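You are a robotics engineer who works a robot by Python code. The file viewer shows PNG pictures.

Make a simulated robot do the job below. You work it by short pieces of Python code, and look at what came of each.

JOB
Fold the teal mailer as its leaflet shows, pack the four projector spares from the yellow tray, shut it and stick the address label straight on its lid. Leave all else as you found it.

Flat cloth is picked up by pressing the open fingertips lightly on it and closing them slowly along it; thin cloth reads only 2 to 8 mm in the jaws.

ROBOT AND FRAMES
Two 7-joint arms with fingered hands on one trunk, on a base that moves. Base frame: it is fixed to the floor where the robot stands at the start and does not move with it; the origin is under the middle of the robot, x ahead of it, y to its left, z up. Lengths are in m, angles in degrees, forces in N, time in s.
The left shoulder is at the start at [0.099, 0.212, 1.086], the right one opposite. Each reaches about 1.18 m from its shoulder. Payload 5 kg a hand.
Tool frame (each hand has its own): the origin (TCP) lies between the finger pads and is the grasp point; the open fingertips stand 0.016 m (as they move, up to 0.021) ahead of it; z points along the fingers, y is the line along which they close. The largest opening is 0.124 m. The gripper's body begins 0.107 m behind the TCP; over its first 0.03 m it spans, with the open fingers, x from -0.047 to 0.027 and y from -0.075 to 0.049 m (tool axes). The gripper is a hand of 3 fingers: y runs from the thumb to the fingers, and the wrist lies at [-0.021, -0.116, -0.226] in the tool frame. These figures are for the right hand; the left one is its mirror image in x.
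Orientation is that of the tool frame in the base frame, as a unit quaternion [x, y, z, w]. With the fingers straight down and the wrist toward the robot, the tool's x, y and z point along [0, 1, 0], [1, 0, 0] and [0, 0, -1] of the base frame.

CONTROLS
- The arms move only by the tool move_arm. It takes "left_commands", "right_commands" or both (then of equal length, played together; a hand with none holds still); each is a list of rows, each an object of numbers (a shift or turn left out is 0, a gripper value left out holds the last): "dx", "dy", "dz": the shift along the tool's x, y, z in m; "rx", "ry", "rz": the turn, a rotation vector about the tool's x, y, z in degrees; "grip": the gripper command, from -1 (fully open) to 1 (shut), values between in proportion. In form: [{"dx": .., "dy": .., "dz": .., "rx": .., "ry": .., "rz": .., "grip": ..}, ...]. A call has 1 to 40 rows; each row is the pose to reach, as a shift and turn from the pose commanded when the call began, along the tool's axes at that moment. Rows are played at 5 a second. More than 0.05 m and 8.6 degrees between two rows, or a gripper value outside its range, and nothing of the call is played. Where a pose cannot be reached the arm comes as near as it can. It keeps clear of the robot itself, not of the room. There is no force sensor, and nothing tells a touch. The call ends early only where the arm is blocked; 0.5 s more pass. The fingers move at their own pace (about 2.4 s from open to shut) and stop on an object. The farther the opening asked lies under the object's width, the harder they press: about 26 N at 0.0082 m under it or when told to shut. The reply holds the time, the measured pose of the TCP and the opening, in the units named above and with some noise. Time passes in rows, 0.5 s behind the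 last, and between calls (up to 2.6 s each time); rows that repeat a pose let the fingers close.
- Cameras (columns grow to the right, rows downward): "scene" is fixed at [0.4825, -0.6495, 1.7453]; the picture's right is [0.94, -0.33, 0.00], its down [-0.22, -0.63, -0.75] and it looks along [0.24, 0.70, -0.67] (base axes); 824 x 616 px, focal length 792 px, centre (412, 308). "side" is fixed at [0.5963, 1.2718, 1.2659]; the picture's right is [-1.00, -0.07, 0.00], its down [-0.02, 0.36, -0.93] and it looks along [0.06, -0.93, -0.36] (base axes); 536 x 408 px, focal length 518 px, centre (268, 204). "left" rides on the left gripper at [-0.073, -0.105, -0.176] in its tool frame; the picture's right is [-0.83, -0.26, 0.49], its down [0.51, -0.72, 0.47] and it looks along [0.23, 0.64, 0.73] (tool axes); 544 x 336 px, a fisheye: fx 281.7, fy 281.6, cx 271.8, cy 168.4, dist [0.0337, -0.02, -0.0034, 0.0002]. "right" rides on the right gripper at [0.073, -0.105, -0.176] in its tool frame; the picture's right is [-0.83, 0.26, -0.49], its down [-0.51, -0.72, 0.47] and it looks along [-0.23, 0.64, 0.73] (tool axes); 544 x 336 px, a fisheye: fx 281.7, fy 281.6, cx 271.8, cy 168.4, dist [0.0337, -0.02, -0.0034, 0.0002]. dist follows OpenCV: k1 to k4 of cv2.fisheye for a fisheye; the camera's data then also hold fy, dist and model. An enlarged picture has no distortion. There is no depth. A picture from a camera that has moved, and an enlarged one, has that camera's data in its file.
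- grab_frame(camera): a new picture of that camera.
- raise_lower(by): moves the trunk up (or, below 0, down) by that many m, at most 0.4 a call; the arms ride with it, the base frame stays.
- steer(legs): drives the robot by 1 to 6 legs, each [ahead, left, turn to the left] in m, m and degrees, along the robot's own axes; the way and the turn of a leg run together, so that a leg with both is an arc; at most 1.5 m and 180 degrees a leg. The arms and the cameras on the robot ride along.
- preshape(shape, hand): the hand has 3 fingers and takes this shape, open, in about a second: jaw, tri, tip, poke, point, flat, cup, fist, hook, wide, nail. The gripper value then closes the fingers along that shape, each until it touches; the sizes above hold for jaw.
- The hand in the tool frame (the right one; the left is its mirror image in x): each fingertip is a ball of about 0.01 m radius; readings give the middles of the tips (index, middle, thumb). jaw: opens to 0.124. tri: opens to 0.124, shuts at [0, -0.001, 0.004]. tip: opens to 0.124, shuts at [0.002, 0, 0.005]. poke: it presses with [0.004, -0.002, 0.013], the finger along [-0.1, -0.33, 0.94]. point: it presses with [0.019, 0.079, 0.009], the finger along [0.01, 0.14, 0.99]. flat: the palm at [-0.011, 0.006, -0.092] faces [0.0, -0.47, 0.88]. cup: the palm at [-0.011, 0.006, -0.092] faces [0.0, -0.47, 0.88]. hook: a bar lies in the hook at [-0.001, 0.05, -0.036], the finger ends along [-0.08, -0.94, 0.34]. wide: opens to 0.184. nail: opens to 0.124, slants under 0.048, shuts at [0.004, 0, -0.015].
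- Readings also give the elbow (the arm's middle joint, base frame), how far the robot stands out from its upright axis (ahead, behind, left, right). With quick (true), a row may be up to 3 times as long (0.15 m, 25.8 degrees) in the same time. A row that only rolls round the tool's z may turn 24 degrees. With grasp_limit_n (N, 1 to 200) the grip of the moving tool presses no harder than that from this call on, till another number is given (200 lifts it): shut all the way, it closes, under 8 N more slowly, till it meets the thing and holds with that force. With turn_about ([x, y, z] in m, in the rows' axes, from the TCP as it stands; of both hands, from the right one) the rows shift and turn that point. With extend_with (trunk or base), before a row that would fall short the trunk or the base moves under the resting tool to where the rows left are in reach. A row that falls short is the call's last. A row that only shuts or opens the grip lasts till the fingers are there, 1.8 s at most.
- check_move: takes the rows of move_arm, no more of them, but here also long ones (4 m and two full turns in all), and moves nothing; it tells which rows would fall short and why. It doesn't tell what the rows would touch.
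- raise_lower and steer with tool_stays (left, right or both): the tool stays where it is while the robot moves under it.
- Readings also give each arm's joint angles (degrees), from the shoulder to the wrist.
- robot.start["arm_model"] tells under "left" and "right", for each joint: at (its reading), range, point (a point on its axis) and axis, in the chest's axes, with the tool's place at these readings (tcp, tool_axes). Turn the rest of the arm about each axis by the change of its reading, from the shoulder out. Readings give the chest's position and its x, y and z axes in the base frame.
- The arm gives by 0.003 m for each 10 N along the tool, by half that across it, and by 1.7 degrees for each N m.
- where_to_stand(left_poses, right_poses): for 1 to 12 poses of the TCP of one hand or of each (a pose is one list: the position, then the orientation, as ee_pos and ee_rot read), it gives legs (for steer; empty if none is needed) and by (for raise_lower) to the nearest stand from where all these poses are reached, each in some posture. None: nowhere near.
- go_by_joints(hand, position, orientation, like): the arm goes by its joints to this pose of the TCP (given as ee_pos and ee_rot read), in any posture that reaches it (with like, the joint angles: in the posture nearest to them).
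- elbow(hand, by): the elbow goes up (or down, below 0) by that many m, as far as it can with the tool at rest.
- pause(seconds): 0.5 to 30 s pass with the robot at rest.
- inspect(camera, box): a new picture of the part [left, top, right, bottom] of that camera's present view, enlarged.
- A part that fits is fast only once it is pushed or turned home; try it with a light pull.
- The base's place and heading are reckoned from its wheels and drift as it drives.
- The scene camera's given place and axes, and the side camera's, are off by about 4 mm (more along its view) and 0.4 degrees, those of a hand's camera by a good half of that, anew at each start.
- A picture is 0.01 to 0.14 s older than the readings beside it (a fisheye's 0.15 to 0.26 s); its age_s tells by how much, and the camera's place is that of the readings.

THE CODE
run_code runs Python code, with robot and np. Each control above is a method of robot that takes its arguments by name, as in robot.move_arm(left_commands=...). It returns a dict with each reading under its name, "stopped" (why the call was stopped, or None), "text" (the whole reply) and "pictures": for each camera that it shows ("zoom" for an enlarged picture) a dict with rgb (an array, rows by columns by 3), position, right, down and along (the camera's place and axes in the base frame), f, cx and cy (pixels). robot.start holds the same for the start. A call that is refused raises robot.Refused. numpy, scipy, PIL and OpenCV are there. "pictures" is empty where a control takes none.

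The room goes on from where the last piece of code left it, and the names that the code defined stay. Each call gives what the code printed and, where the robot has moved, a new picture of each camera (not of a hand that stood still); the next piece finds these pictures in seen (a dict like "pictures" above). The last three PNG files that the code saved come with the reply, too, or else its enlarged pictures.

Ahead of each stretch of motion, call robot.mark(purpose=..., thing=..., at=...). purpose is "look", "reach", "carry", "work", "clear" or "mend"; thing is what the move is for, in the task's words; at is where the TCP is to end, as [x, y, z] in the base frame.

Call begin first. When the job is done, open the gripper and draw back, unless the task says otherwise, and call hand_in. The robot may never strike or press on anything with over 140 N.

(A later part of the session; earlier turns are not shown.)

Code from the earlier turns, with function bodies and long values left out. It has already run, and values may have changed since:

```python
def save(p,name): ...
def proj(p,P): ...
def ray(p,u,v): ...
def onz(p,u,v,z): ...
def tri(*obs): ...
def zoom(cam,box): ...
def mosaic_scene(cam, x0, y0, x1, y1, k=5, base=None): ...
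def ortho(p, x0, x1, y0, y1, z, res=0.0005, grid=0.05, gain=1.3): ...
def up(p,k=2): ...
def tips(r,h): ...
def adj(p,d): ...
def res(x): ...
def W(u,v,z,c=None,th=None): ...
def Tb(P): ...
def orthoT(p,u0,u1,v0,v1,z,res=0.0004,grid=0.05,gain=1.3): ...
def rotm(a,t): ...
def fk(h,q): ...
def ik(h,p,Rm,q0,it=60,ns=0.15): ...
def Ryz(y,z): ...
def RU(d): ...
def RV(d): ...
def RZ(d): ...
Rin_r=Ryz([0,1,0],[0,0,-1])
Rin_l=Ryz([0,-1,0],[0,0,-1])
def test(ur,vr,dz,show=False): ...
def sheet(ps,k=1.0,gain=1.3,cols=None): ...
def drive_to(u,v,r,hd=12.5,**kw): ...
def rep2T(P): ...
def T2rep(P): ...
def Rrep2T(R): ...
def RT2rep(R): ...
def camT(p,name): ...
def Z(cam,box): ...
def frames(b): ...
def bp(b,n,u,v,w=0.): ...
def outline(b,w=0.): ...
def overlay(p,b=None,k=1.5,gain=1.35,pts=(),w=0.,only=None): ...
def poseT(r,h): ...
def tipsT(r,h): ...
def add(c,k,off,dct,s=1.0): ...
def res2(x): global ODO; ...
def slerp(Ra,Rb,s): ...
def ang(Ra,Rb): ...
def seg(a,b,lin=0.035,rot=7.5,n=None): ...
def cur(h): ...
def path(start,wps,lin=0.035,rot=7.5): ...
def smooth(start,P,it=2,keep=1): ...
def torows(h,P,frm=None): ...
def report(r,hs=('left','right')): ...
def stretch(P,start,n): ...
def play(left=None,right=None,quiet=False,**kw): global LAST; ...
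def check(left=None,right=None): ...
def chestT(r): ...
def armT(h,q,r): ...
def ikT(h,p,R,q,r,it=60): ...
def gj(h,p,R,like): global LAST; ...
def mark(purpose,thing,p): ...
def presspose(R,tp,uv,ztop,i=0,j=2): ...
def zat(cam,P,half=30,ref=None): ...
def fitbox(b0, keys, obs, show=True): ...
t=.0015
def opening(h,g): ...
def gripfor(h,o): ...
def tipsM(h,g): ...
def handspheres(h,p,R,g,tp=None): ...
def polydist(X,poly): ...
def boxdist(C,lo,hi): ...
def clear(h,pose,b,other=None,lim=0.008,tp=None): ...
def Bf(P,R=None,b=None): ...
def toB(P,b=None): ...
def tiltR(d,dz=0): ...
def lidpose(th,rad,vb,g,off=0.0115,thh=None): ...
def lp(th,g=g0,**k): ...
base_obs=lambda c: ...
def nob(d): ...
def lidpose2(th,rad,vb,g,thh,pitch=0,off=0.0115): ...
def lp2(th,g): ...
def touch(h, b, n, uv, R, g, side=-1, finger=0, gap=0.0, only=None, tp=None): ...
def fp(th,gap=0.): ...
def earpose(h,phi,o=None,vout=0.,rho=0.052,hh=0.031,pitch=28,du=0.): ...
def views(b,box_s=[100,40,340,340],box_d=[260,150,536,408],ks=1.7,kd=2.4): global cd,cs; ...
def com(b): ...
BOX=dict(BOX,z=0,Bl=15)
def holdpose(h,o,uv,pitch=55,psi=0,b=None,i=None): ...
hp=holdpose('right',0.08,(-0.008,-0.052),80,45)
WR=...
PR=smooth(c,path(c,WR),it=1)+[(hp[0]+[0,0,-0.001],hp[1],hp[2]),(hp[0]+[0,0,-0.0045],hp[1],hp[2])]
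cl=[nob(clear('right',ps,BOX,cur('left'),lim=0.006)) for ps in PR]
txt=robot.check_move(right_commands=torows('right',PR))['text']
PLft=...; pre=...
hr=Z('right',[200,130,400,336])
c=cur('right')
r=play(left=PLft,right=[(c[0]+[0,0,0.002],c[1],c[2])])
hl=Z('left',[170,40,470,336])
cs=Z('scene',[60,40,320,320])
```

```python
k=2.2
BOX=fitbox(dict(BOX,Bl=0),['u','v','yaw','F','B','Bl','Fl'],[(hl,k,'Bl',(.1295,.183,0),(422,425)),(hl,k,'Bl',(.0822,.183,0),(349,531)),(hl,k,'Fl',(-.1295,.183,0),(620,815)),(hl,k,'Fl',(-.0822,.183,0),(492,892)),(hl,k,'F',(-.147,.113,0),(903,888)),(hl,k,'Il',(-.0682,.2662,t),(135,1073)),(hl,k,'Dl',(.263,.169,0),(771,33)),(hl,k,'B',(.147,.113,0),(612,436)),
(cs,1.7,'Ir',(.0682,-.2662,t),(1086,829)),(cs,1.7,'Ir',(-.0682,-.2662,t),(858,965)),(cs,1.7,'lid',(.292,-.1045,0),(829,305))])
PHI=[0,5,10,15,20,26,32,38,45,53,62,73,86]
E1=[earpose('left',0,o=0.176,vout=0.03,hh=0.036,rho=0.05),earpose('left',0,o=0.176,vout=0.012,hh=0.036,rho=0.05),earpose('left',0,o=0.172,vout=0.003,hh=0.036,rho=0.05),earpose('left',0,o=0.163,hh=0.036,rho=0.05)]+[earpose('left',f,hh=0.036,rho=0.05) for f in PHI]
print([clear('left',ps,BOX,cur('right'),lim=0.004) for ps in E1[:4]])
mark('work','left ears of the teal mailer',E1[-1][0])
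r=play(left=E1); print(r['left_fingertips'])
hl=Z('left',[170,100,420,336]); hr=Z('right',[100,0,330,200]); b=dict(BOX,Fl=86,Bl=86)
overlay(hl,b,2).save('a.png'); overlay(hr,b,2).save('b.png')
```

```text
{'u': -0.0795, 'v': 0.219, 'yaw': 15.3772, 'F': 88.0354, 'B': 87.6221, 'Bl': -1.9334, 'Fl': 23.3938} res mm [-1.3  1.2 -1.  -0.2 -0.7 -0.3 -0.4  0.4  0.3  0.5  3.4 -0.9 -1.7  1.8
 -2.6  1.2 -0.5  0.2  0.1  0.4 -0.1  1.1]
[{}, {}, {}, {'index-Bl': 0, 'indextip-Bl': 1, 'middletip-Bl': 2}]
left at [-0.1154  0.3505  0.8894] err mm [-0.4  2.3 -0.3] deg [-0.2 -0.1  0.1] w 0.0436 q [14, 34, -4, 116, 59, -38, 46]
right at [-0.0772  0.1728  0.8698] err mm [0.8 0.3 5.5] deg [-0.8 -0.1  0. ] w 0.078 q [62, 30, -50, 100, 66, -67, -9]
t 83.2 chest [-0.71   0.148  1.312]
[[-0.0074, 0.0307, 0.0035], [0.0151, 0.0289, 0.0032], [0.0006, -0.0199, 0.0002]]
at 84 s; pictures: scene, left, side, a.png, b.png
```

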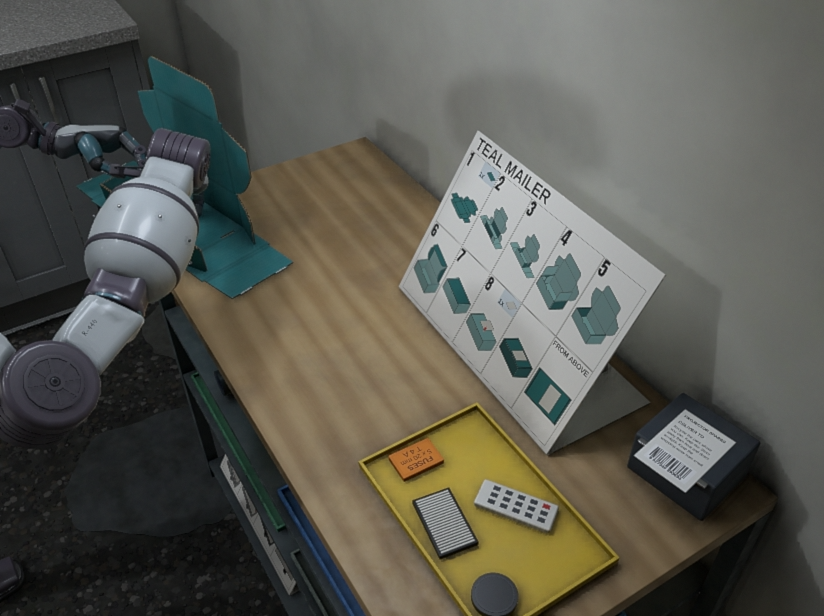

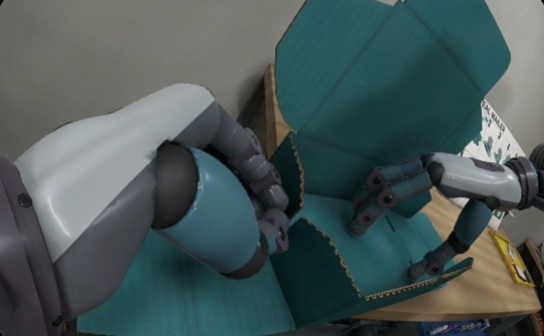

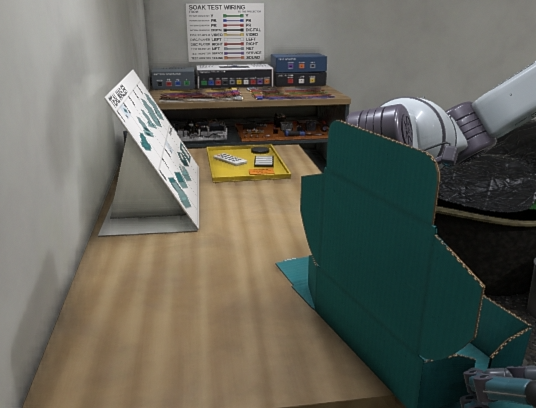

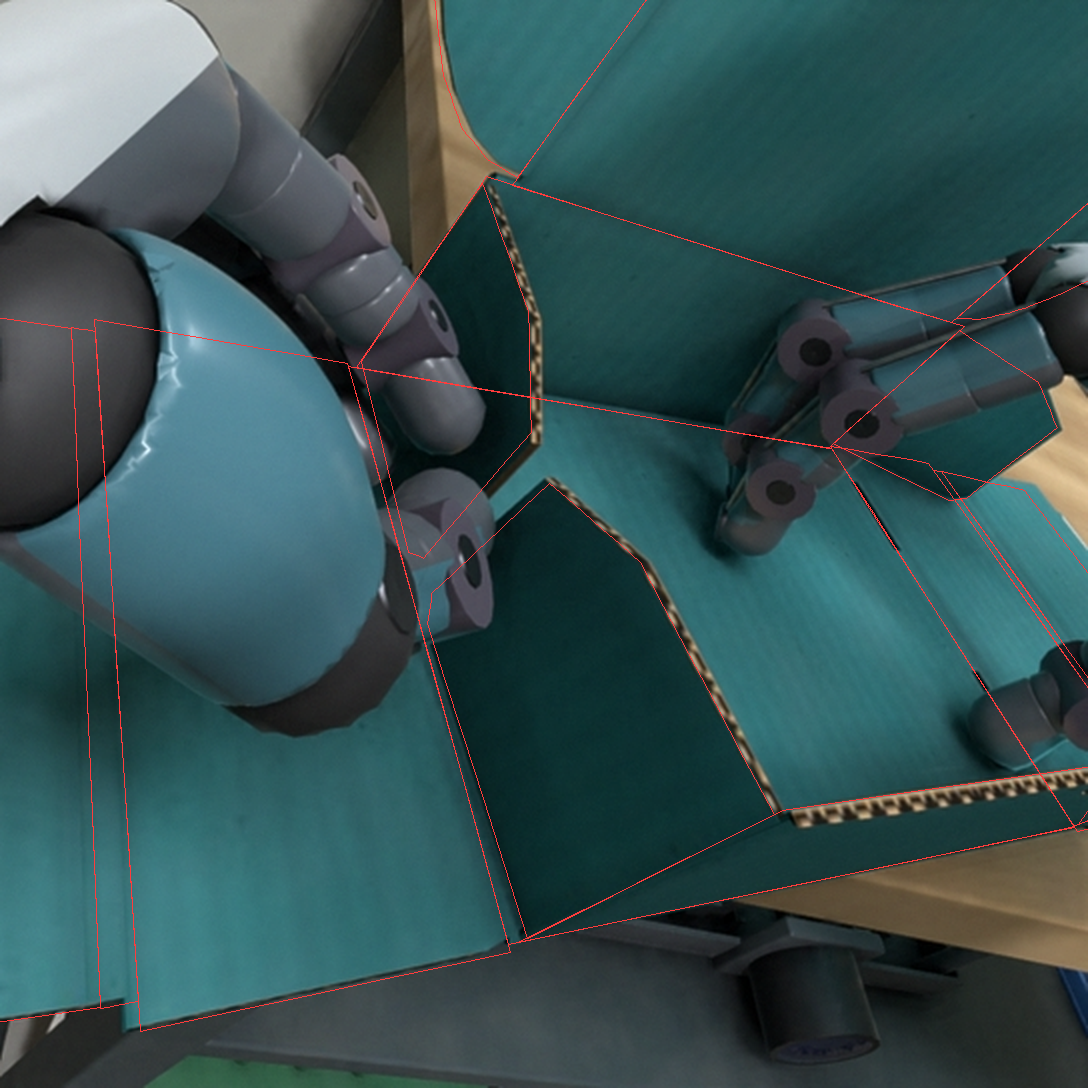

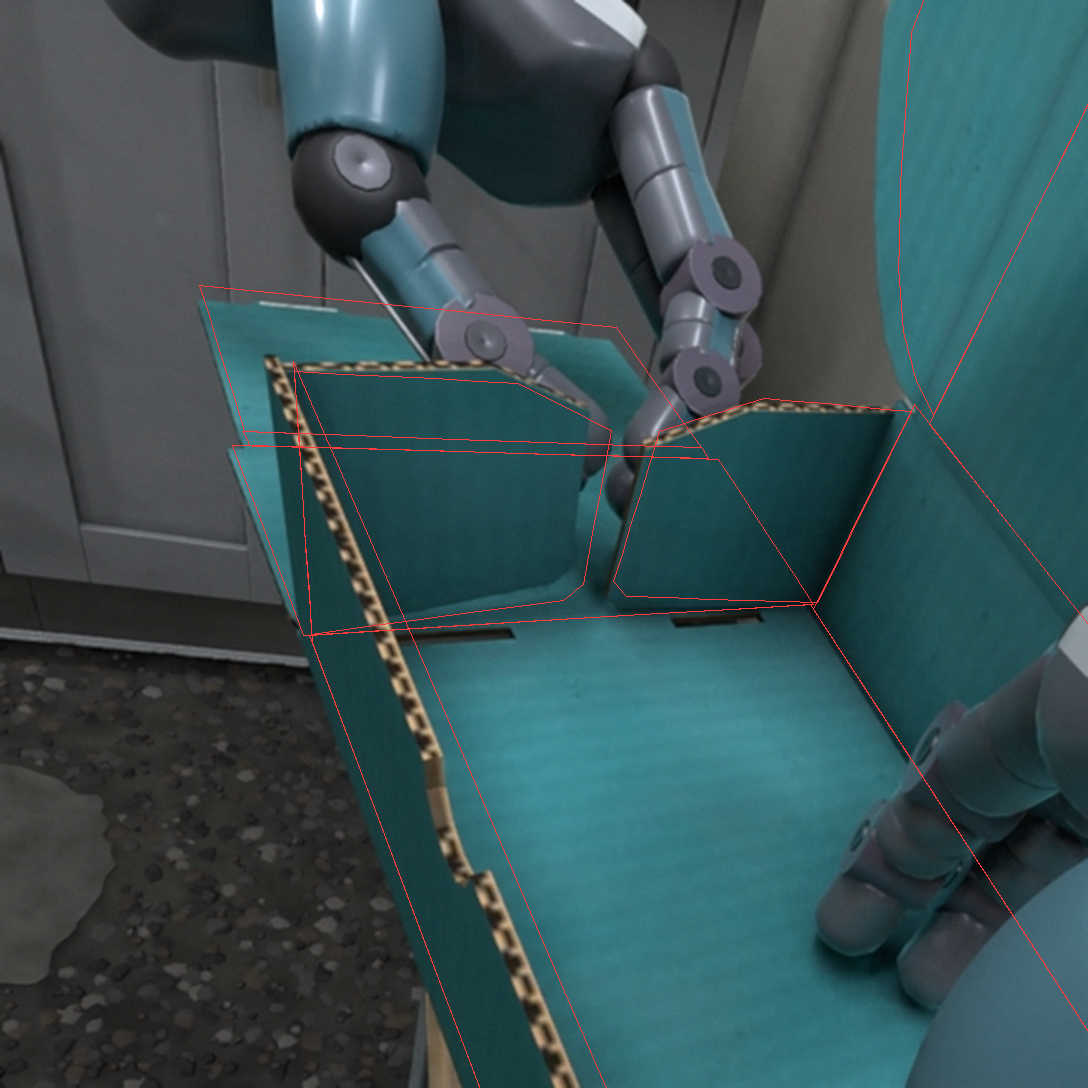

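```python
def earpush(h,vv,o=0.05,hh=0.036,pitch=28,du=0.):
    s=1 if h=='left' else -1; g=gripfor(h,o); R=Ryz([1,0,0],[0,-s*np.cos(np.radians(pitch)),-np.sin(np.radians(pitch))])
    tp=tipsM(h,g)@R.T; m=(tp[0]+tp[2])/2; p,R=Bf(np.array([du,s*vv,hh+0.004])-m*[0,1,1],R); return (p,R,g)
r=play(left=[earpush('left',0.13,0.052),earpush('left',0.13,0.052),earpush('left',0.127,0.052),earpush('left',0.12,0.052)],quiet=True); print(r['left_fingertips'],r['left_width'])
tpL=np.array(r['left_fingertips'])
if tpL[2][1]<-0.028 and tpL[0][1]>0.028:
    r=play(left=[earpush('left',v_,0.052) for v_ in(0.111,0.102,0.094,0.088,0.084)]); print(r['left_fingertips'])
    h1=Z('right',[100,0,330,200])
    r=play(left=[earpush('left',v_,0.052) for v_ in(0.095,0.115,0.14,0.165)])
    hr=Z('right',[100,0,330,200]); hl=Z('left',[170,100,420,336])
    overlay(h1,dict(BOX,Fl=137,Bl=137),1.6).save('a.png'); sheet([overlay(hr,dict(BOX,Fl=90,Bl=90),1.8),overlay(hl,dict(BOX,Fl=90,Bl=90),1.8)]).save('b.png')
```

```text
[[-0.0092, 0.0389, 0.0049], [0.015, 0.0352, 0.0048], [-0.0002, -0.04, 0.0033]] 0.0557
left at [-0.1043  0.3073  0.8898] err mm [-1.1  2.   0.2] deg [-0.2 -0.2  0.1] w 0.0511 q [16, 30, -7, 116, 52, -40, 49]
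right at [-0.0772  0.1728  0.8698] err mm [0.8 0.3 5.5] deg [-0.8 -0.1  0. ] w 0.078 q [62, 30, -50, 100, 66, -67, -9]
t 86.6 chest [-0.71   0.148  1.312]
[[-0.0076, 0.0338, 0.0038], [0.0153, 0.0346, 0.0042], [-0.0001, -0.0346, 0.0029]]
left at [-0.1255  0.3844  0.8897] err mm [-0.8  1.   0.1] deg [-0.3 -0.   0.2] w 0.0502 q [11, 38, -2, 116, 66, -36, 42]
right at [-0.0772  0.1728  0.8698] err mm [0.8 0.3 5.5] deg [-0.7 -0.1  0. ] w 0.078 q [62, 30, -50, 100, 66, -67, -9]
t 88.4 chest [-0.71   0.148  1.312]
at 88 s; pictures: scene, left, side, a.png, b.png
```

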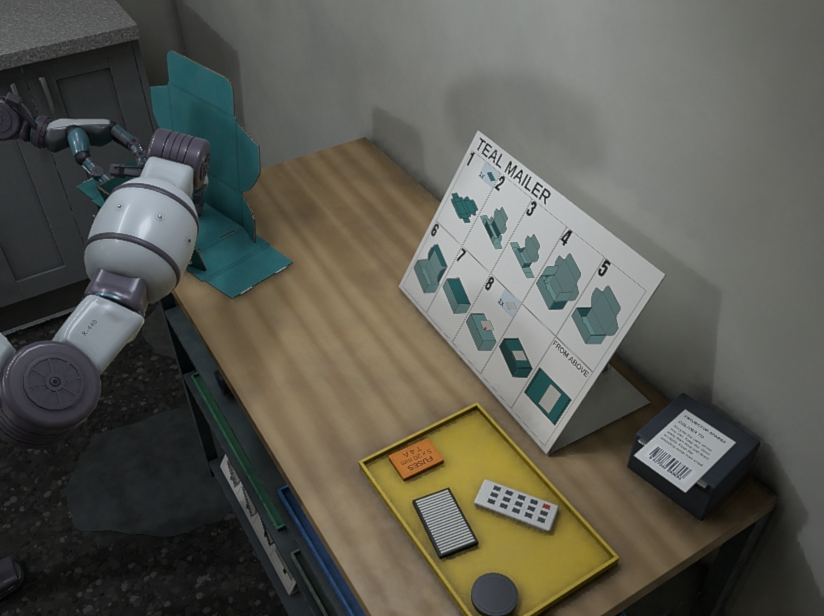

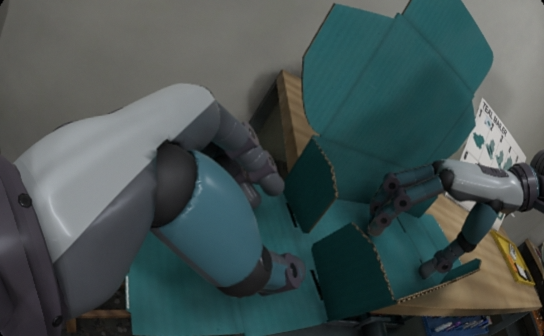

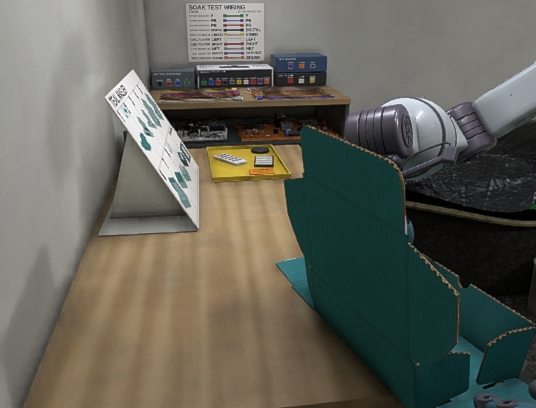

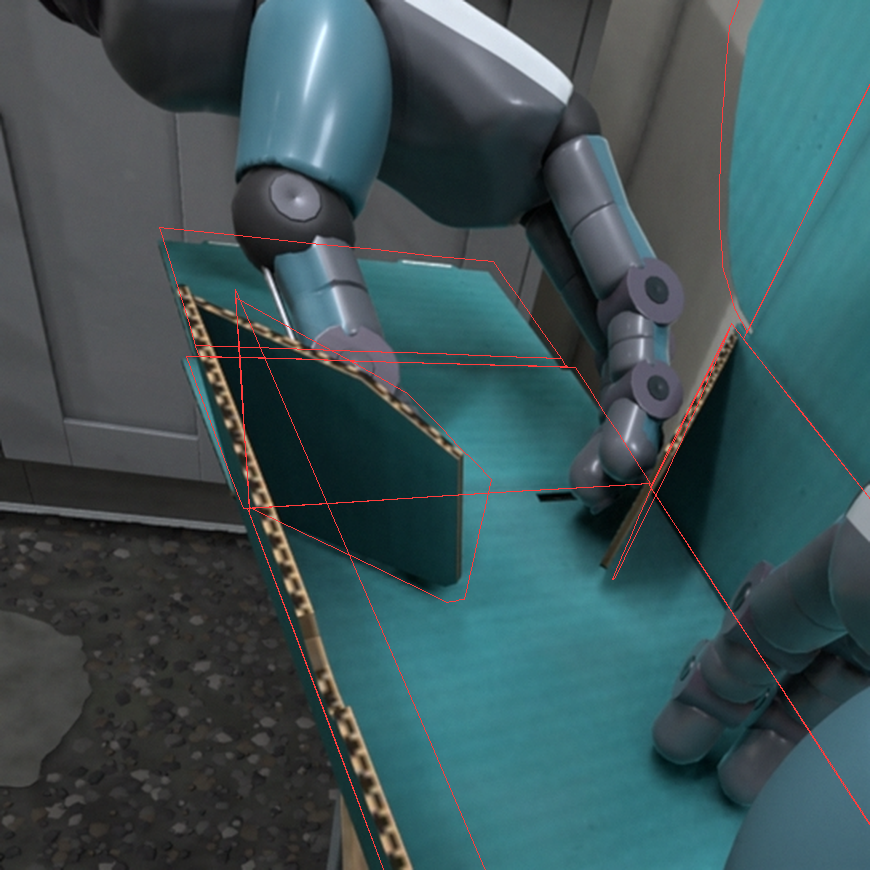

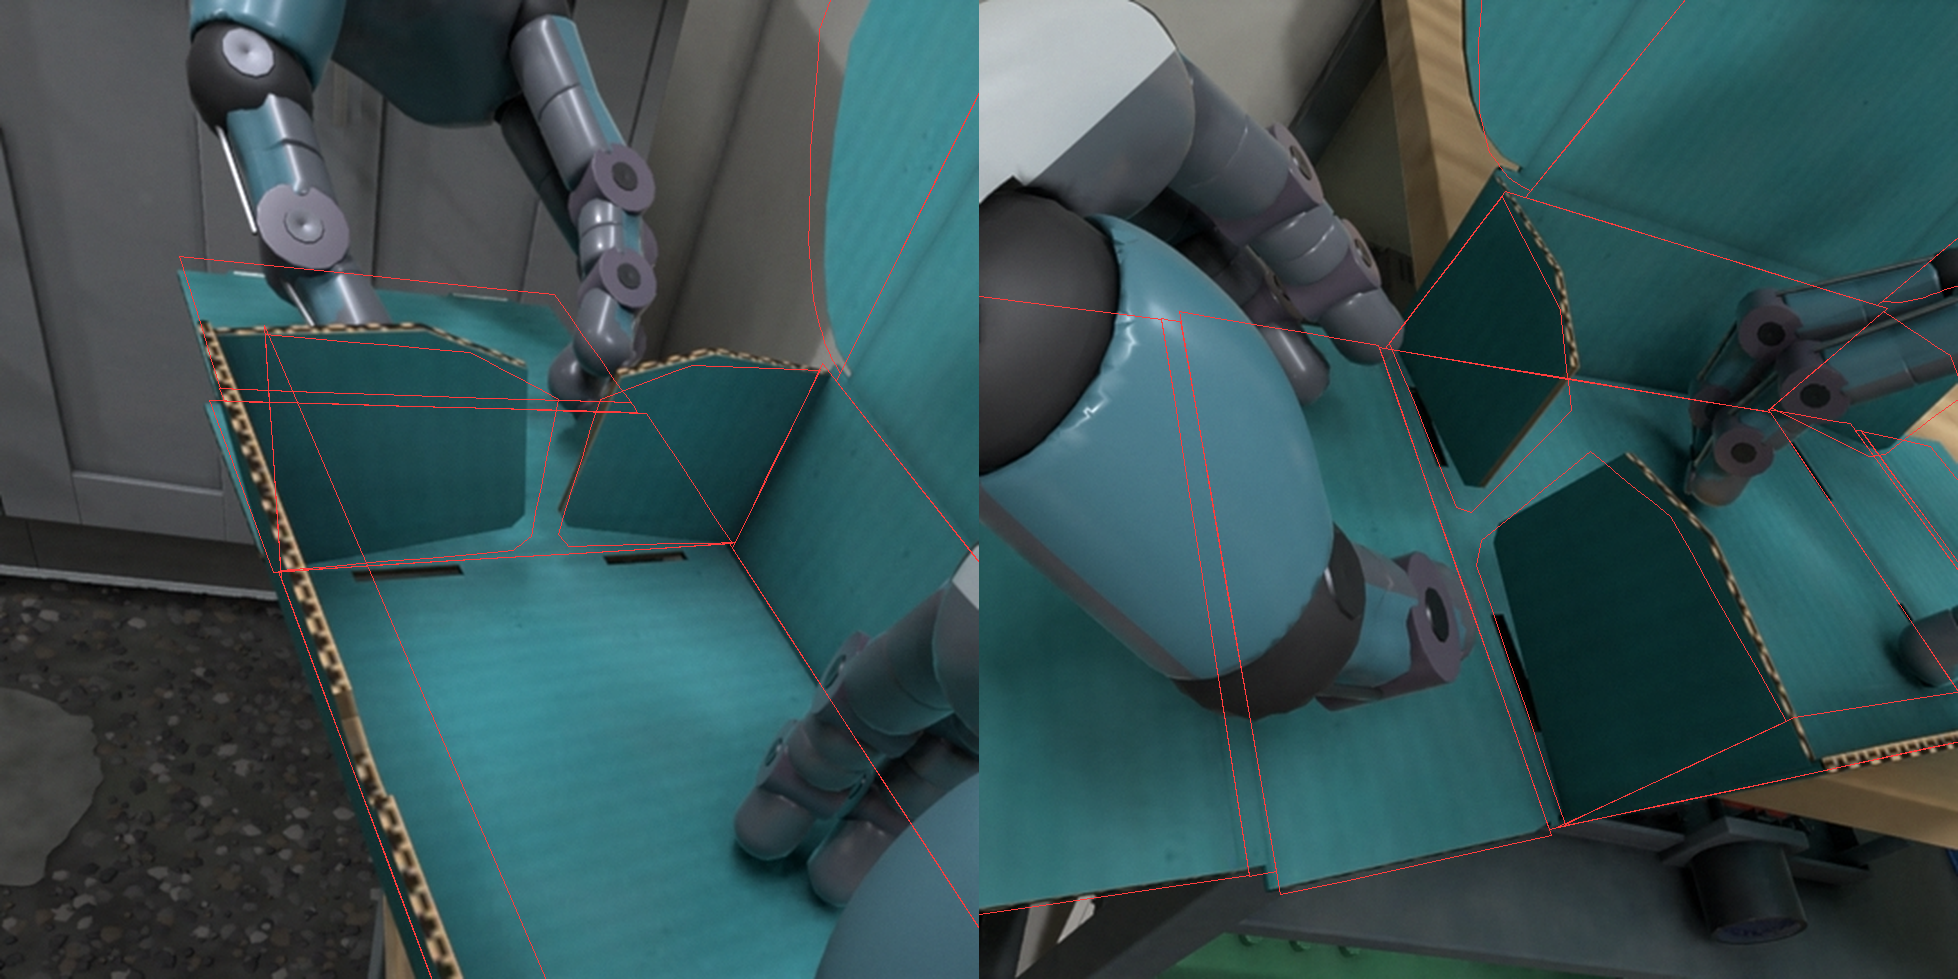

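```python
k=1.8
BOX=fitbox(dict(BOX,Fl=90,Bl=90,F=80,B=82),['F','B','Fl','Bl'],[(hr,k,'Fl',(-.1295,.183,0),(526,363)),(hr,k,'Fl',(-.0822,.183,0),(526,514)),(hr,k,'F',(-.147,.113,0),(204,323)),(hr,k,'Bl',(.1295,.183,0),(620,374)),(hr,k,'Bl',(.0822,.183,0),(561,510)),
(hl,k,'Fl',(-.1295,.183,0),(1629-979,455)),(hl,k,'Bl',(.1295,.183,0),(1576-979,371)),(hl,k,'B',(.147,.113,0),(1500-979,168)),(hl,k,'F',(-.147,.113,0),(1823-979,765))])
# true finger shape at this opening, from the two hand views
print(r['left_fingertips'])
pl,Rl=poseT(r,'left')
def tool_on_x(c,px,k,x):
    o,d=ray(c,px[0]/k,px[1]/k); o=Rl.T@(o-pl); d=Rl.T@d; return (o+d*(x-o[0])/d[0]).round(4)
for n,px,x in[('idx PIP',(624,177),-0.024),('idx DIP',(627,275),-0.021),('idx MCP',(553,12),-0.014),('th IP',(302,224),-0.0135),('th MCP',(248,50),-0.018)]: print(n,tool_on_x(hr,px,k,x))
```

```text
{'F': 79.9928, 'B': 81.615, 'Fl': 89.399, 'Bl': 88.3215} res mm [ 1.5  0.4  0.9 -1.3  1.3  0.6  1.2 -0.4  1.1  0.1 -0.5  1.4 -1.1  0.8
 -1.6  2.6 -0.5  2. ]
[[-0.0082, 0.036, 0.0052], [0.015, 0.0366, 0.0052], [0.0003, -0.0377, 0.004]]
idx PIP [-0.024   0.0469 -0.0411]
idx DIP [-0.021   0.041  -0.0105]
idx MCP [-0.014   0.0426 -0.102 ]
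th IP [-0.0135 -0.051  -0.0193]
th MCP [-0.018  -0.0549 -0.0624]
at 88 s; pictures: none, as the robot has not moved
```

```python
def handspheres(h,p,R,g,tp=None):
    tp=tipsM(h,g) if tp is None else np.array(tp); s=1 if h=='right' else -1; S=[]
    o=(tp[0][1]-tp[2][1])-0.019; OO=[0,0.052,0.124,0.184]
    def cap(a,b,r0,r1,n,name):
        for t_ in np.linspace(0,1,n): S.append((np.array(a)*(1-t_)+np.array(b)*t_,r0+(r1-r0)*t_,name))
    def nail(c,al,sg,name):
        d=np.array([0,-sg*np.sin(al),np.cos(al)]);n_=np.array([0,sg*np.cos(al),np.sin(al)])
        for xx in(-0.004,0.004): S.append((c+0.008*d+0.0105*n_+[xx,0,0],0.001,name+'nail'))
        return d
    for i,(nm,m,sl,l1,l2) in enumerate((('index',np.array([s*0.014,0.040,-0.102]),[22,18,12,-12],0.061,0.032),('middle',np.array([-s*0.016,0.040,-0.1065]),[38,33,24,0],0.066,0.038))):
        al=np.radians(np.interp(o,OO,sl)); d=nail(tp[i],al,1,nm); dip=tp[i]-d*(0.0165 if i==0 else 0.019)
        w=dip-m;L=np.linalg.norm(w);e=w/L;n_=np.array([0,e[2],-e[1]]);a=min((L*L+l1*l1-l2*l2)/(2*L),l1);pip=m+e*a+n_*np.sqrt(max(l1*l1-a*a,0))*0.8
        S.append((tp[i],0.010,nm+'tip'));cap(dip,pip,0.0105,0.0115,4,nm);cap(pip,m,0.0115,0.013,5,nm)
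    al=np.radians(np.interp(o,OO,[38,30,-12,-42])); d=nail(tp[2],al,-1,'thumb'); ip=tp[2]-d*0.026
    mc=np.array([0,np.interp(o,OO,[-0.046,-0.055,-0.055,-0.066]),np.interp(o,OO,[-0.058,-0.063,-0.067,-0.073])])
    S.append((tp[2],0.011,'thumbtip'));cap(ip,mc,0.0125,0.015,4,'thumb');cap(mc,[0,-0.043,-0.111],0.016,0.022,4,'thumb')
    for xx in(0.008,-0.016): cap([s*xx,0.022,-0.113],[s*(xx-0.005),-0.055,-0.15],0.021,0.027,5,'palm')
    cap([-s*0.02,-0.07,-0.166],[-s*0.021,-0.116,-0.226],0.034,0.056,3,'wrist')
    cap([s*0.073,-0.108,-0.18],[s*0.02,-0.09,-0.19],0.018,0.008,3,'cam')
    return np.array([c for c,_,_ in S])@R.T+p,np.array([r_ for _,r_,_ in S]),[n for _,_,n in S]
def sidepose(h,S,psi,o,tilt,rad=0.052,gap=0.,lean=6,b=None,du=0.):
    m,s=('l',1) if h=='left' else ('r',-1); b=dict(b or BOX,**{'S'+m:S,'P'+m:psi/2,'I'+m:psi/2})
    R=RZ(b['yaw'])@RV(-lean)@RU(-s*tilt)@(Rin_l if s>0 else Rin_r)
    return touch(h,b,'I'+m,(du-0.012,s*(0.195+rad)),R,gripfor(h,o),gap=gap,only=('index','middle')),b
SEQ=[(0,0,.16,38),(8,2,.16,38),(17,4,.155,38),(26,6,.147,38),(35,8,.139,38),(44,8,.131,37),(53,8,.123,36),(62,8,.115,35),(71,8,.107,34),(80,8,.099,33),(87,10,.091,32),(90,18,.084,30),(90,32,.077,27),(90,46,.07,23),(90,60,.064,18),(90,75,.06,12),(90,90,.056,6),(90,105,.052,2),(90,120,.046,0),(90,135,.038,0),(90,150,.029,0),(90,162,.02,0)]
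PS=[]
for S_,psi,o,tl in SEQ:
    ps,b=sidepose('left',S_,psi,o,tl); PS.append(ps); tp_=toB(ps[0]+tipsM('left',ps[2])@ps[1].T)
    print(S_,psi,'f',tp_[0].round(3),'th',tp_[2].round(3),clear('left',ps,b,cur('right'),lim=0.004),{k:v for k,v in clear('right',cur('right'),b,lim=0.012).items() if k.endswith('Il')})
```

```text
0 0 f [-0.012  0.247 -0.047] th [ 0.008  0.39  -0.153] {'middle-Il': 0} {}
8 2 f [-0.012  0.252 -0.015] th [ 0.008  0.394 -0.122] {'middle-Il': 0} {}
17 4 f [-0.012  0.251  0.014] th [ 0.007  0.39  -0.09 ] {'middle-Il': 0} {}
26 6 f [-0.012  0.244  0.042] th [ 0.007  0.377 -0.057] {'middle-Il': 0} {}
35 8 f [-0.012  0.234  0.065] th [ 0.006  0.36  -0.029] {'middle-Il': 0} {}
44 8 f [-0.012  0.221  0.084] th [ 0.006  0.342 -0.003] {'middle-Il': 0} {}
53 8 f [-0.012  0.205  0.1  ] th [0.005 0.321 0.02 ] {'middle-Il': 0} {}
62 8 f [-0.012  0.185  0.114] th [0.004 0.297 0.04 ] {'middle-Il': 0, 'indexnail-Il': 3, 'middlenail-Il': 4, 'middletip-Il': 4} {}
71 8 f [-0.012  0.165  0.124] th [0.004 0.27  0.056] {'indexnail-Il': 0, 'middle-Il': 1, 'middlenail-Il': 1, 'middletip-Il': 2, 'indextip-Il': 3} {}
80 8 f [-0.012  0.146  0.13 ] th [0.003 0.246 0.069] {'indexnail-Il': 0, 'middlenail-Il': 1, 'middletip-Il': 3, 'indextip-Il': 3} {}
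87 10 f [-0.012  0.128  0.133] th [0.002 0.222 0.078] {'indexnail-Il': 0, 'middlenail-Il': 1, 'indextip-Il': 4} {}
90 18 f [-0.012  0.113  0.134] th [0.002 0.204 0.085] {'indexnail-Il': 0, 'middlenail-Il': 1} {}
90 32 f [-0.012  0.1    0.132] th [0.001 0.186 0.091] {'indexnail-Il': 0, 'middlenail-Il': 1} {}
90 46 f [-0.012  0.086  0.126] th [-0.     0.169  0.094] {'indexnail-Il': 0, 'middlenail-Il': 1, 'indextip-Il': 4} {}
90 60 f [-0.012  0.075  0.118] th [-0.001  0.154  0.095] {'indexnail-Il': 0, 'middlenail-Il': 1, 'indextip-Il': 3} {}
90 75 f [-0.012  0.065  0.105] th [-0.002  0.143  0.091] {'indexnail-Il': 0, 'middlenail-Il': 1, 'indextip-Il': 2} {}
90 90 f [-0.012  0.059  0.091] th [-0.003  0.134  0.085] {'indexnail-Il': 0, 'middlenail-Il': 1, 'indextip-Il': 1, 'middletip-Il': 4} {}
90 105 f [-0.012  0.058  0.075] th [-0.003  0.129  0.075] {'thumbtip-Sl': 1, 'thumbtip-Pl': 1, 'indextip-Il': 0, 'indexnail-Il': 0, 'middlenail-Il': 1, 'middletip-Il': 2} {}
90 120 f [-0.012  0.06   0.06 ] th [-0.004  0.125  0.063] {'thumbtip-Fl': 2, 'thumbtip-Sl': -3, 'thumbtip-Pl': 1, 'indextip-Il': 0, 'middletip-Il': 2, 'middlenail-Il': 2, 'indexnail-Il': 3} {}
90 135 f [-0.012  0.065  0.047] th [-0.004  0.122  0.049] {'thumbtip-Fl': -1, 'thumbtip-Bl': 3, 'thumbtip-Sl': -6, 'indextip-Il': 0, 'middletip-Il': 2} {}
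90 150 f [-0.012  0.074  0.036] th [-0.004  0.122  0.038] {'thumbtip-Fl': -2, 'thumbtip-Bl': 2, 'thumbtip-Sl': -6, 'indextip-Il': 0, 'middletip-Il': 1} {}
90 162 f [-0.012  0.083  0.029] th [-0.004  0.122  0.031] {'thumbtip-Fl': -3, 'thumbtip-Bl': 1, 'thumbtip-Sl': -6, 'indextip-Il': 0, 'middletip-Il': 1} {}
at 88 s; pictures: none, as the robot has not moved
```

```python
SEQ=[(0,0,.15,36,.066),(8,2,.15,36,.066),(17,4,.147,36,.065),(26,6,.141,36,.063),(35,8,.135,36,.061),(44,8,.128,36,.058),(53,8,.121,36,.055),(62,8,.114,35,.053),(71,8,.107,34,.052),(80,8,.099,33,.052),(87,10,.091,32,.052),(90,18,.084,30,.052),(90,32,.077,27,.052),(90,46,.07,23,.052)]
PS=[sidepose('left',S_,psi,o,tl,rad)[0] for S_,psi,o,tl,rad in SEQ]
s0=sidepose('left',0,0,.15,36,.066,gap=0.012)[0]; print(toB(s0[0]+tipsM('left',s0[2])@s0[1].T).round(3))
c=cur('left'); vb=RZ(BOX['yaw'])[:,1]
WL=[(Bf([0,0.29,0.045]),slerp(c[1],s0[1],0.45),gripfor('left',0.095)),(s0[0]+vb*0.055+[0,0,0.05],slerp(c[1],s0[1],0.85),gripfor('left',0.135)),(s0[0]+vb*0.04+[0,0,-0.002],s0[1],s0[2],0.025),s0+(0.015,)]
PA=smooth(c,path(c,WL),it=1); print([clear('left',ps,BOX,cur('right'),lim=0.008) for ps in PA])
txt=robot.check_move(left_commands=torows('left',PA+PS))['text']; print(len(PA),txt)
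```

```text
[[-0.012  0.261 -0.047]
 [ 0.012  0.261 -0.045]
 [ 0.007  0.399 -0.143]]
[{}, {}, {}, {}, {}, {}, {}, {}, {}, {}, {}, {}, {}, {}, {}, {}, {}, {}]
18 every row is in reach
left fingertips at the last pose, as now bent (base frame): [[0.401, 0.766, 0.974], [0.421, 0.777, 0.977], [0.378, 0.831, 0.947]]
at 88 s; pictures: scene, side
```

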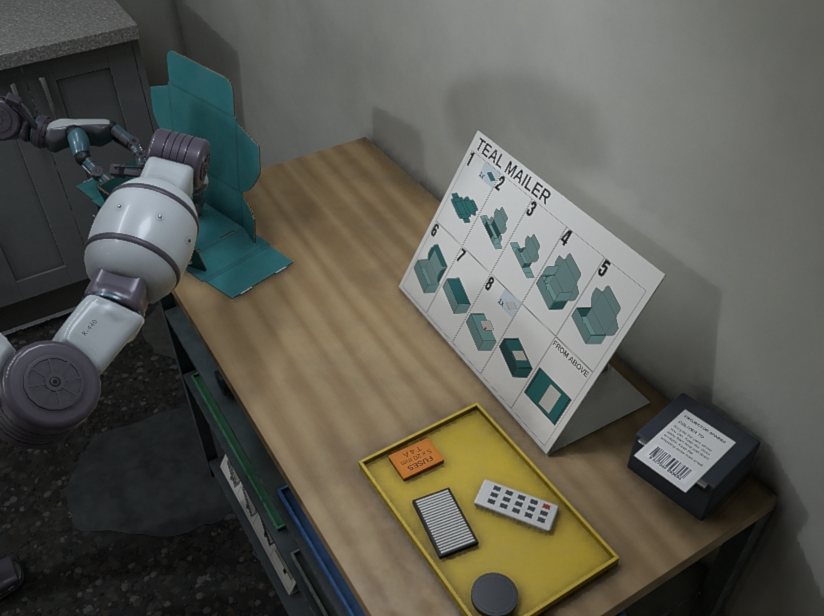

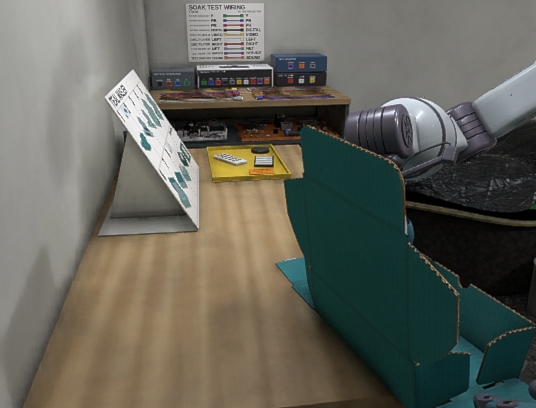

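```python
SEQ=[(0,0,.15,38,.06),(8,2,.15,38,.06),(17,4,.147,38,.06),(26,6,.141,38,.059),(35,8,.135,37,.058),(44,8,.128,36,.057),(53,8,.121,36,.055),(62,8,.114,35,.053),(71,8,.107,34,.052),(80,8,.099,33,.052),(87,10,.091,32,.052),(90,18,.084,30,.052),(90,32,.077,27,.052),(90,46,.07,23,.052)]
PS=[sidepose('left',S_,psi,o,tl,rad)[0] for S_,psi,o,tl,rad in SEQ]
s0=sidepose('left',0,0,.15,38,.06,gap=0.012)[0]
WL=[(Bf([0,0.29,0.045]),slerp(c[1],s0[1],0.45),gripfor('left',0.095)),(s0[0]+vb*0.06+[0,0,0.05],slerp(c[1],s0[1],0.85),gripfor('left',0.135)),(s0[0]+vb*0.04+[0,0,-0.002],s0[1],s0[2],0.025),s0+(0.015,)]
PA=smooth(c,path(c,WL),it=1); print([x for x in[clear('left',ps,BOX,cur('right'),lim=0.006) for ps in PA] if x])
mark('reach','left side wall of the teal mailer',s0[0]); r=play(left=PA,quiet=True); print(r['left_width'])
mark('work','left side wall of the teal mailer',PS[-1][0]); r=play(left=PS); print(r['left_fingertips'])
b=dict(BOX,Sl=90,Pl=23,Il=23)
hr=Z('right',[100,0,330,200]); cd=Z('side',[390,250,536,408])
overlay(hr,b,2).save('a.png'); overlay(cd,b,2).save('b.png')
```

```text
[]
0.1501
left at [-0.1155  0.3437  0.9664] err mm [0.3 1.1 0.5] deg [0.1 0.1 0.3] w 0.0732 q [38, 41, -12, 111, 90, -71, -52]
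right at [-0.0772  0.1729  0.8698] err mm [0.8 0.4 5.5] deg [-0.7  0.   0. ] w 0.078 q [62, 30, -50, 100, 66, -67, -9]
t 95.9 chest [-0.71   0.148  1.312]
[[-0.0085, 0.0441, 0.0052], [0.0157, 0.0447, 0.0053], [0.0002, -0.0485, 0.0042]]
at 96 s; pictures: scene, left, side, a.png, b.png
```

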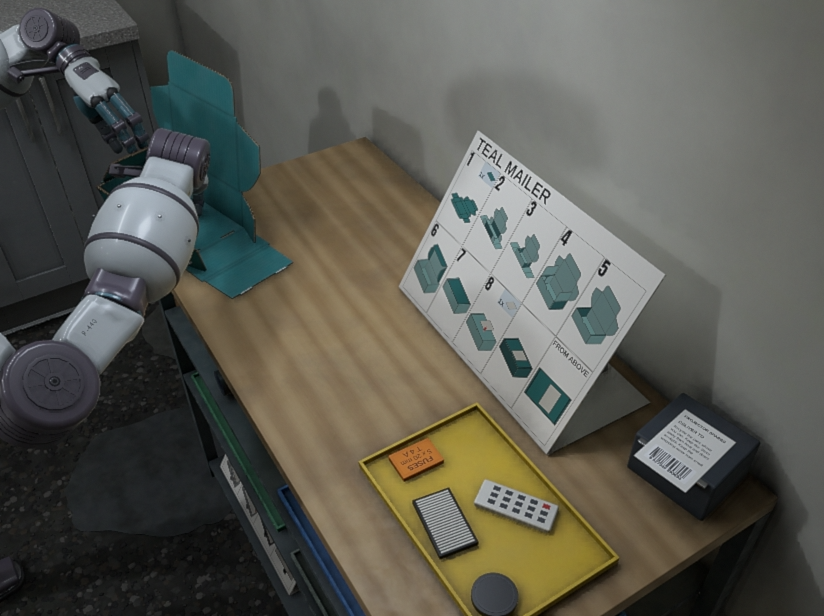

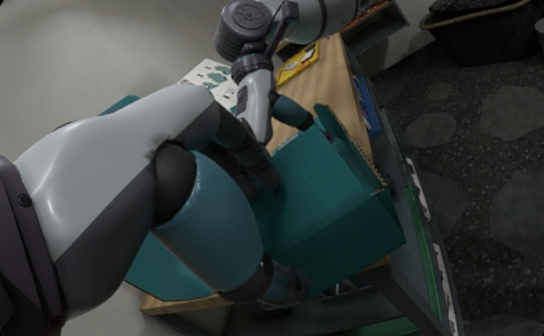

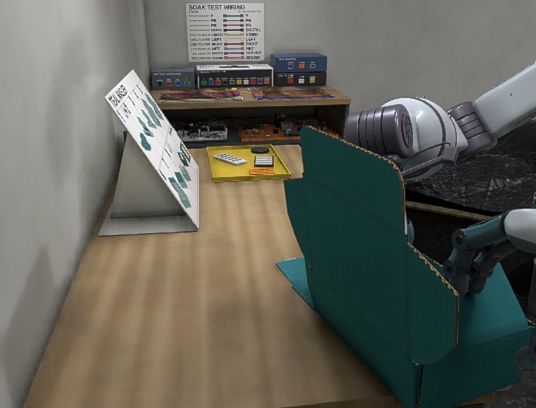

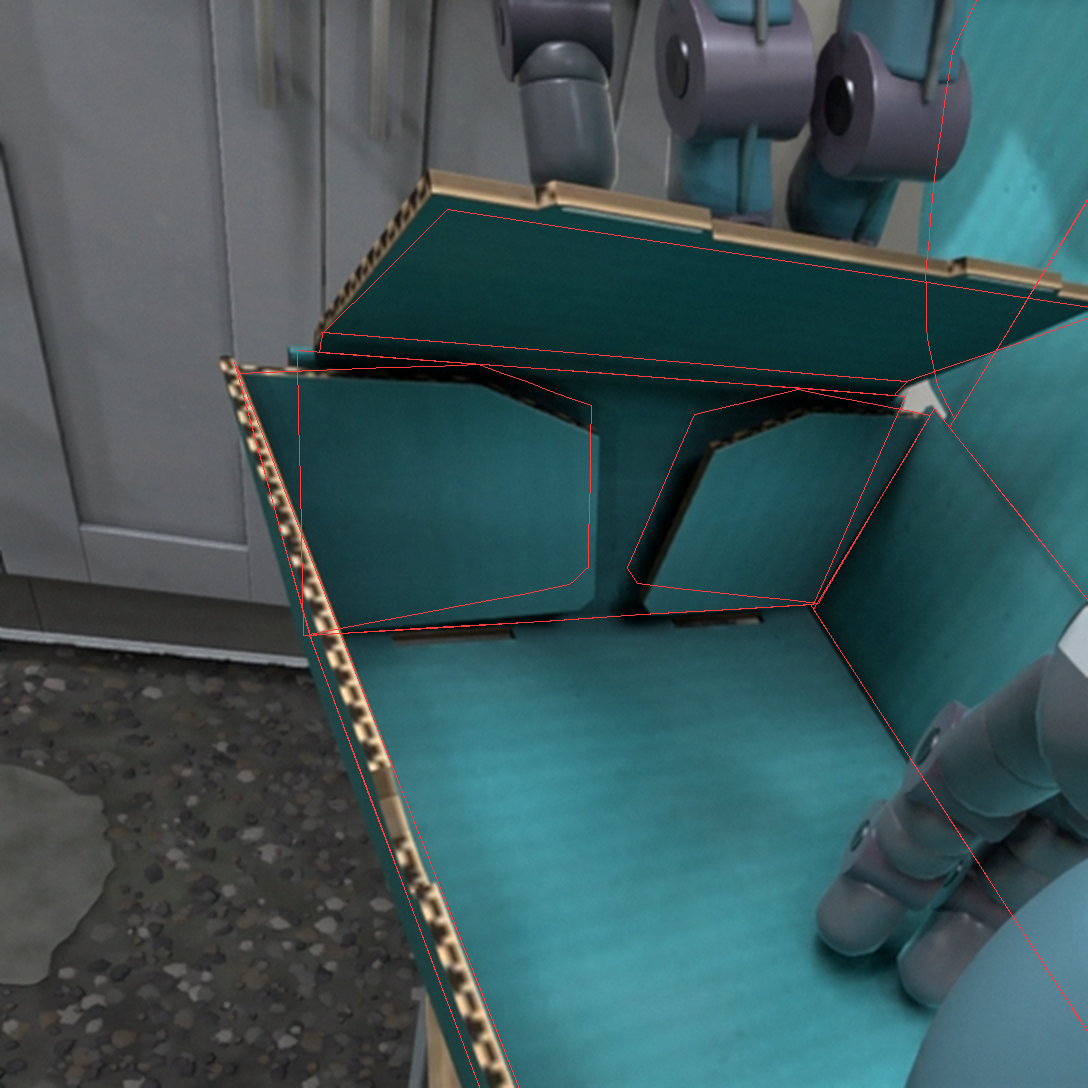

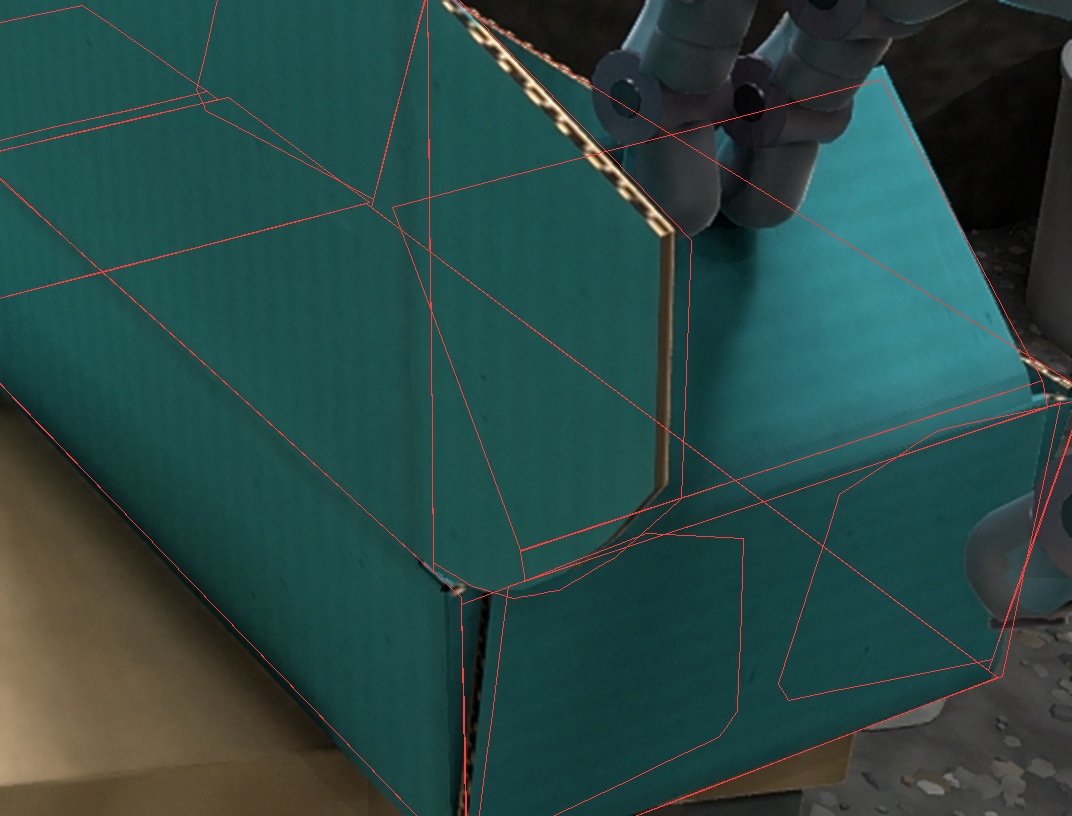

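```python
SEQ2=[(91,60,.066,18),(92,75,.063,12),(92,90,.061,6),(92,103,.06,2),(92,116,.057,0),(91,128,.053,0),(90,139,.047,0)]
P2=[sidepose('left',S_,psi,o,tl,.052)[0] for S_,psi,o,tl in SEQ2]
for ps in P2: print(toB(ps[0]+tipsM('left',ps[2])@ps[1].T)[[0,2]].round(3).tolist())
mark('work','left inner flap of the teal mailer',P2[-1][0]); r=play(left=P2); print(r['left_fingertips'],toB(tipsT(r,'left')).round(3))
b=dict(BOX,Sl=90,Pl=70,Il=70)
hr=Z('right',[100,0,330,200]); cd=Z('side',[390,250,536,408]); hl=Z('left',[210,120,420,336])
overlay(hr,b,2).save('a.png'); sheet([overlay(cd,None,1.6),overlay(hl,b,1.5)]).save('b.png')
```

```text
[[-0.012, 0.073, 0.117], [-0.001, 0.154, 0.093]]
[[-0.012, 0.062, 0.103], [-0.002, 0.142, 0.089]]
[[-0.012, 0.056, 0.088], [-0.003, 0.136, 0.082]]
[[-0.012, 0.055, 0.075], [-0.003, 0.134, 0.075]]
[[-0.012, 0.056, 0.062], [-0.004, 0.132, 0.065]]
[[-0.012, 0.061, 0.052], [-0.004, 0.133, 0.055]]
[[-0.012, 0.067, 0.044], [-0.004, 0.133, 0.046]]
left at [-0.1113  0.3175  0.9043] err mm [-1.5  3.6  3.2] deg [ 0.  -0.3 -0.1] w 0.0413 q [48, 40, -28, 111, 68, -79, -37]
right at [-0.0776  0.1732  0.8699] err mm [0.4 0.7 5.6] deg [-0.7 -0.2  0. ] w 0.0786 q [62, 30, -50, 100, 66, -67, -9]
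t 97.9 chest [-0.71   0.149  1.313]
[[-0.0074, 0.0265, 0.005], [0.0157, 0.0276, 0.0028], [-0.0006, -0.0239, 0.0001]] [[-0.011  0.077  0.047]
 [ 0.011  0.076  0.052]
 [-0.005  0.127  0.053]]
at 98 s; pictures: scene, left, side, a.png, b.png
```

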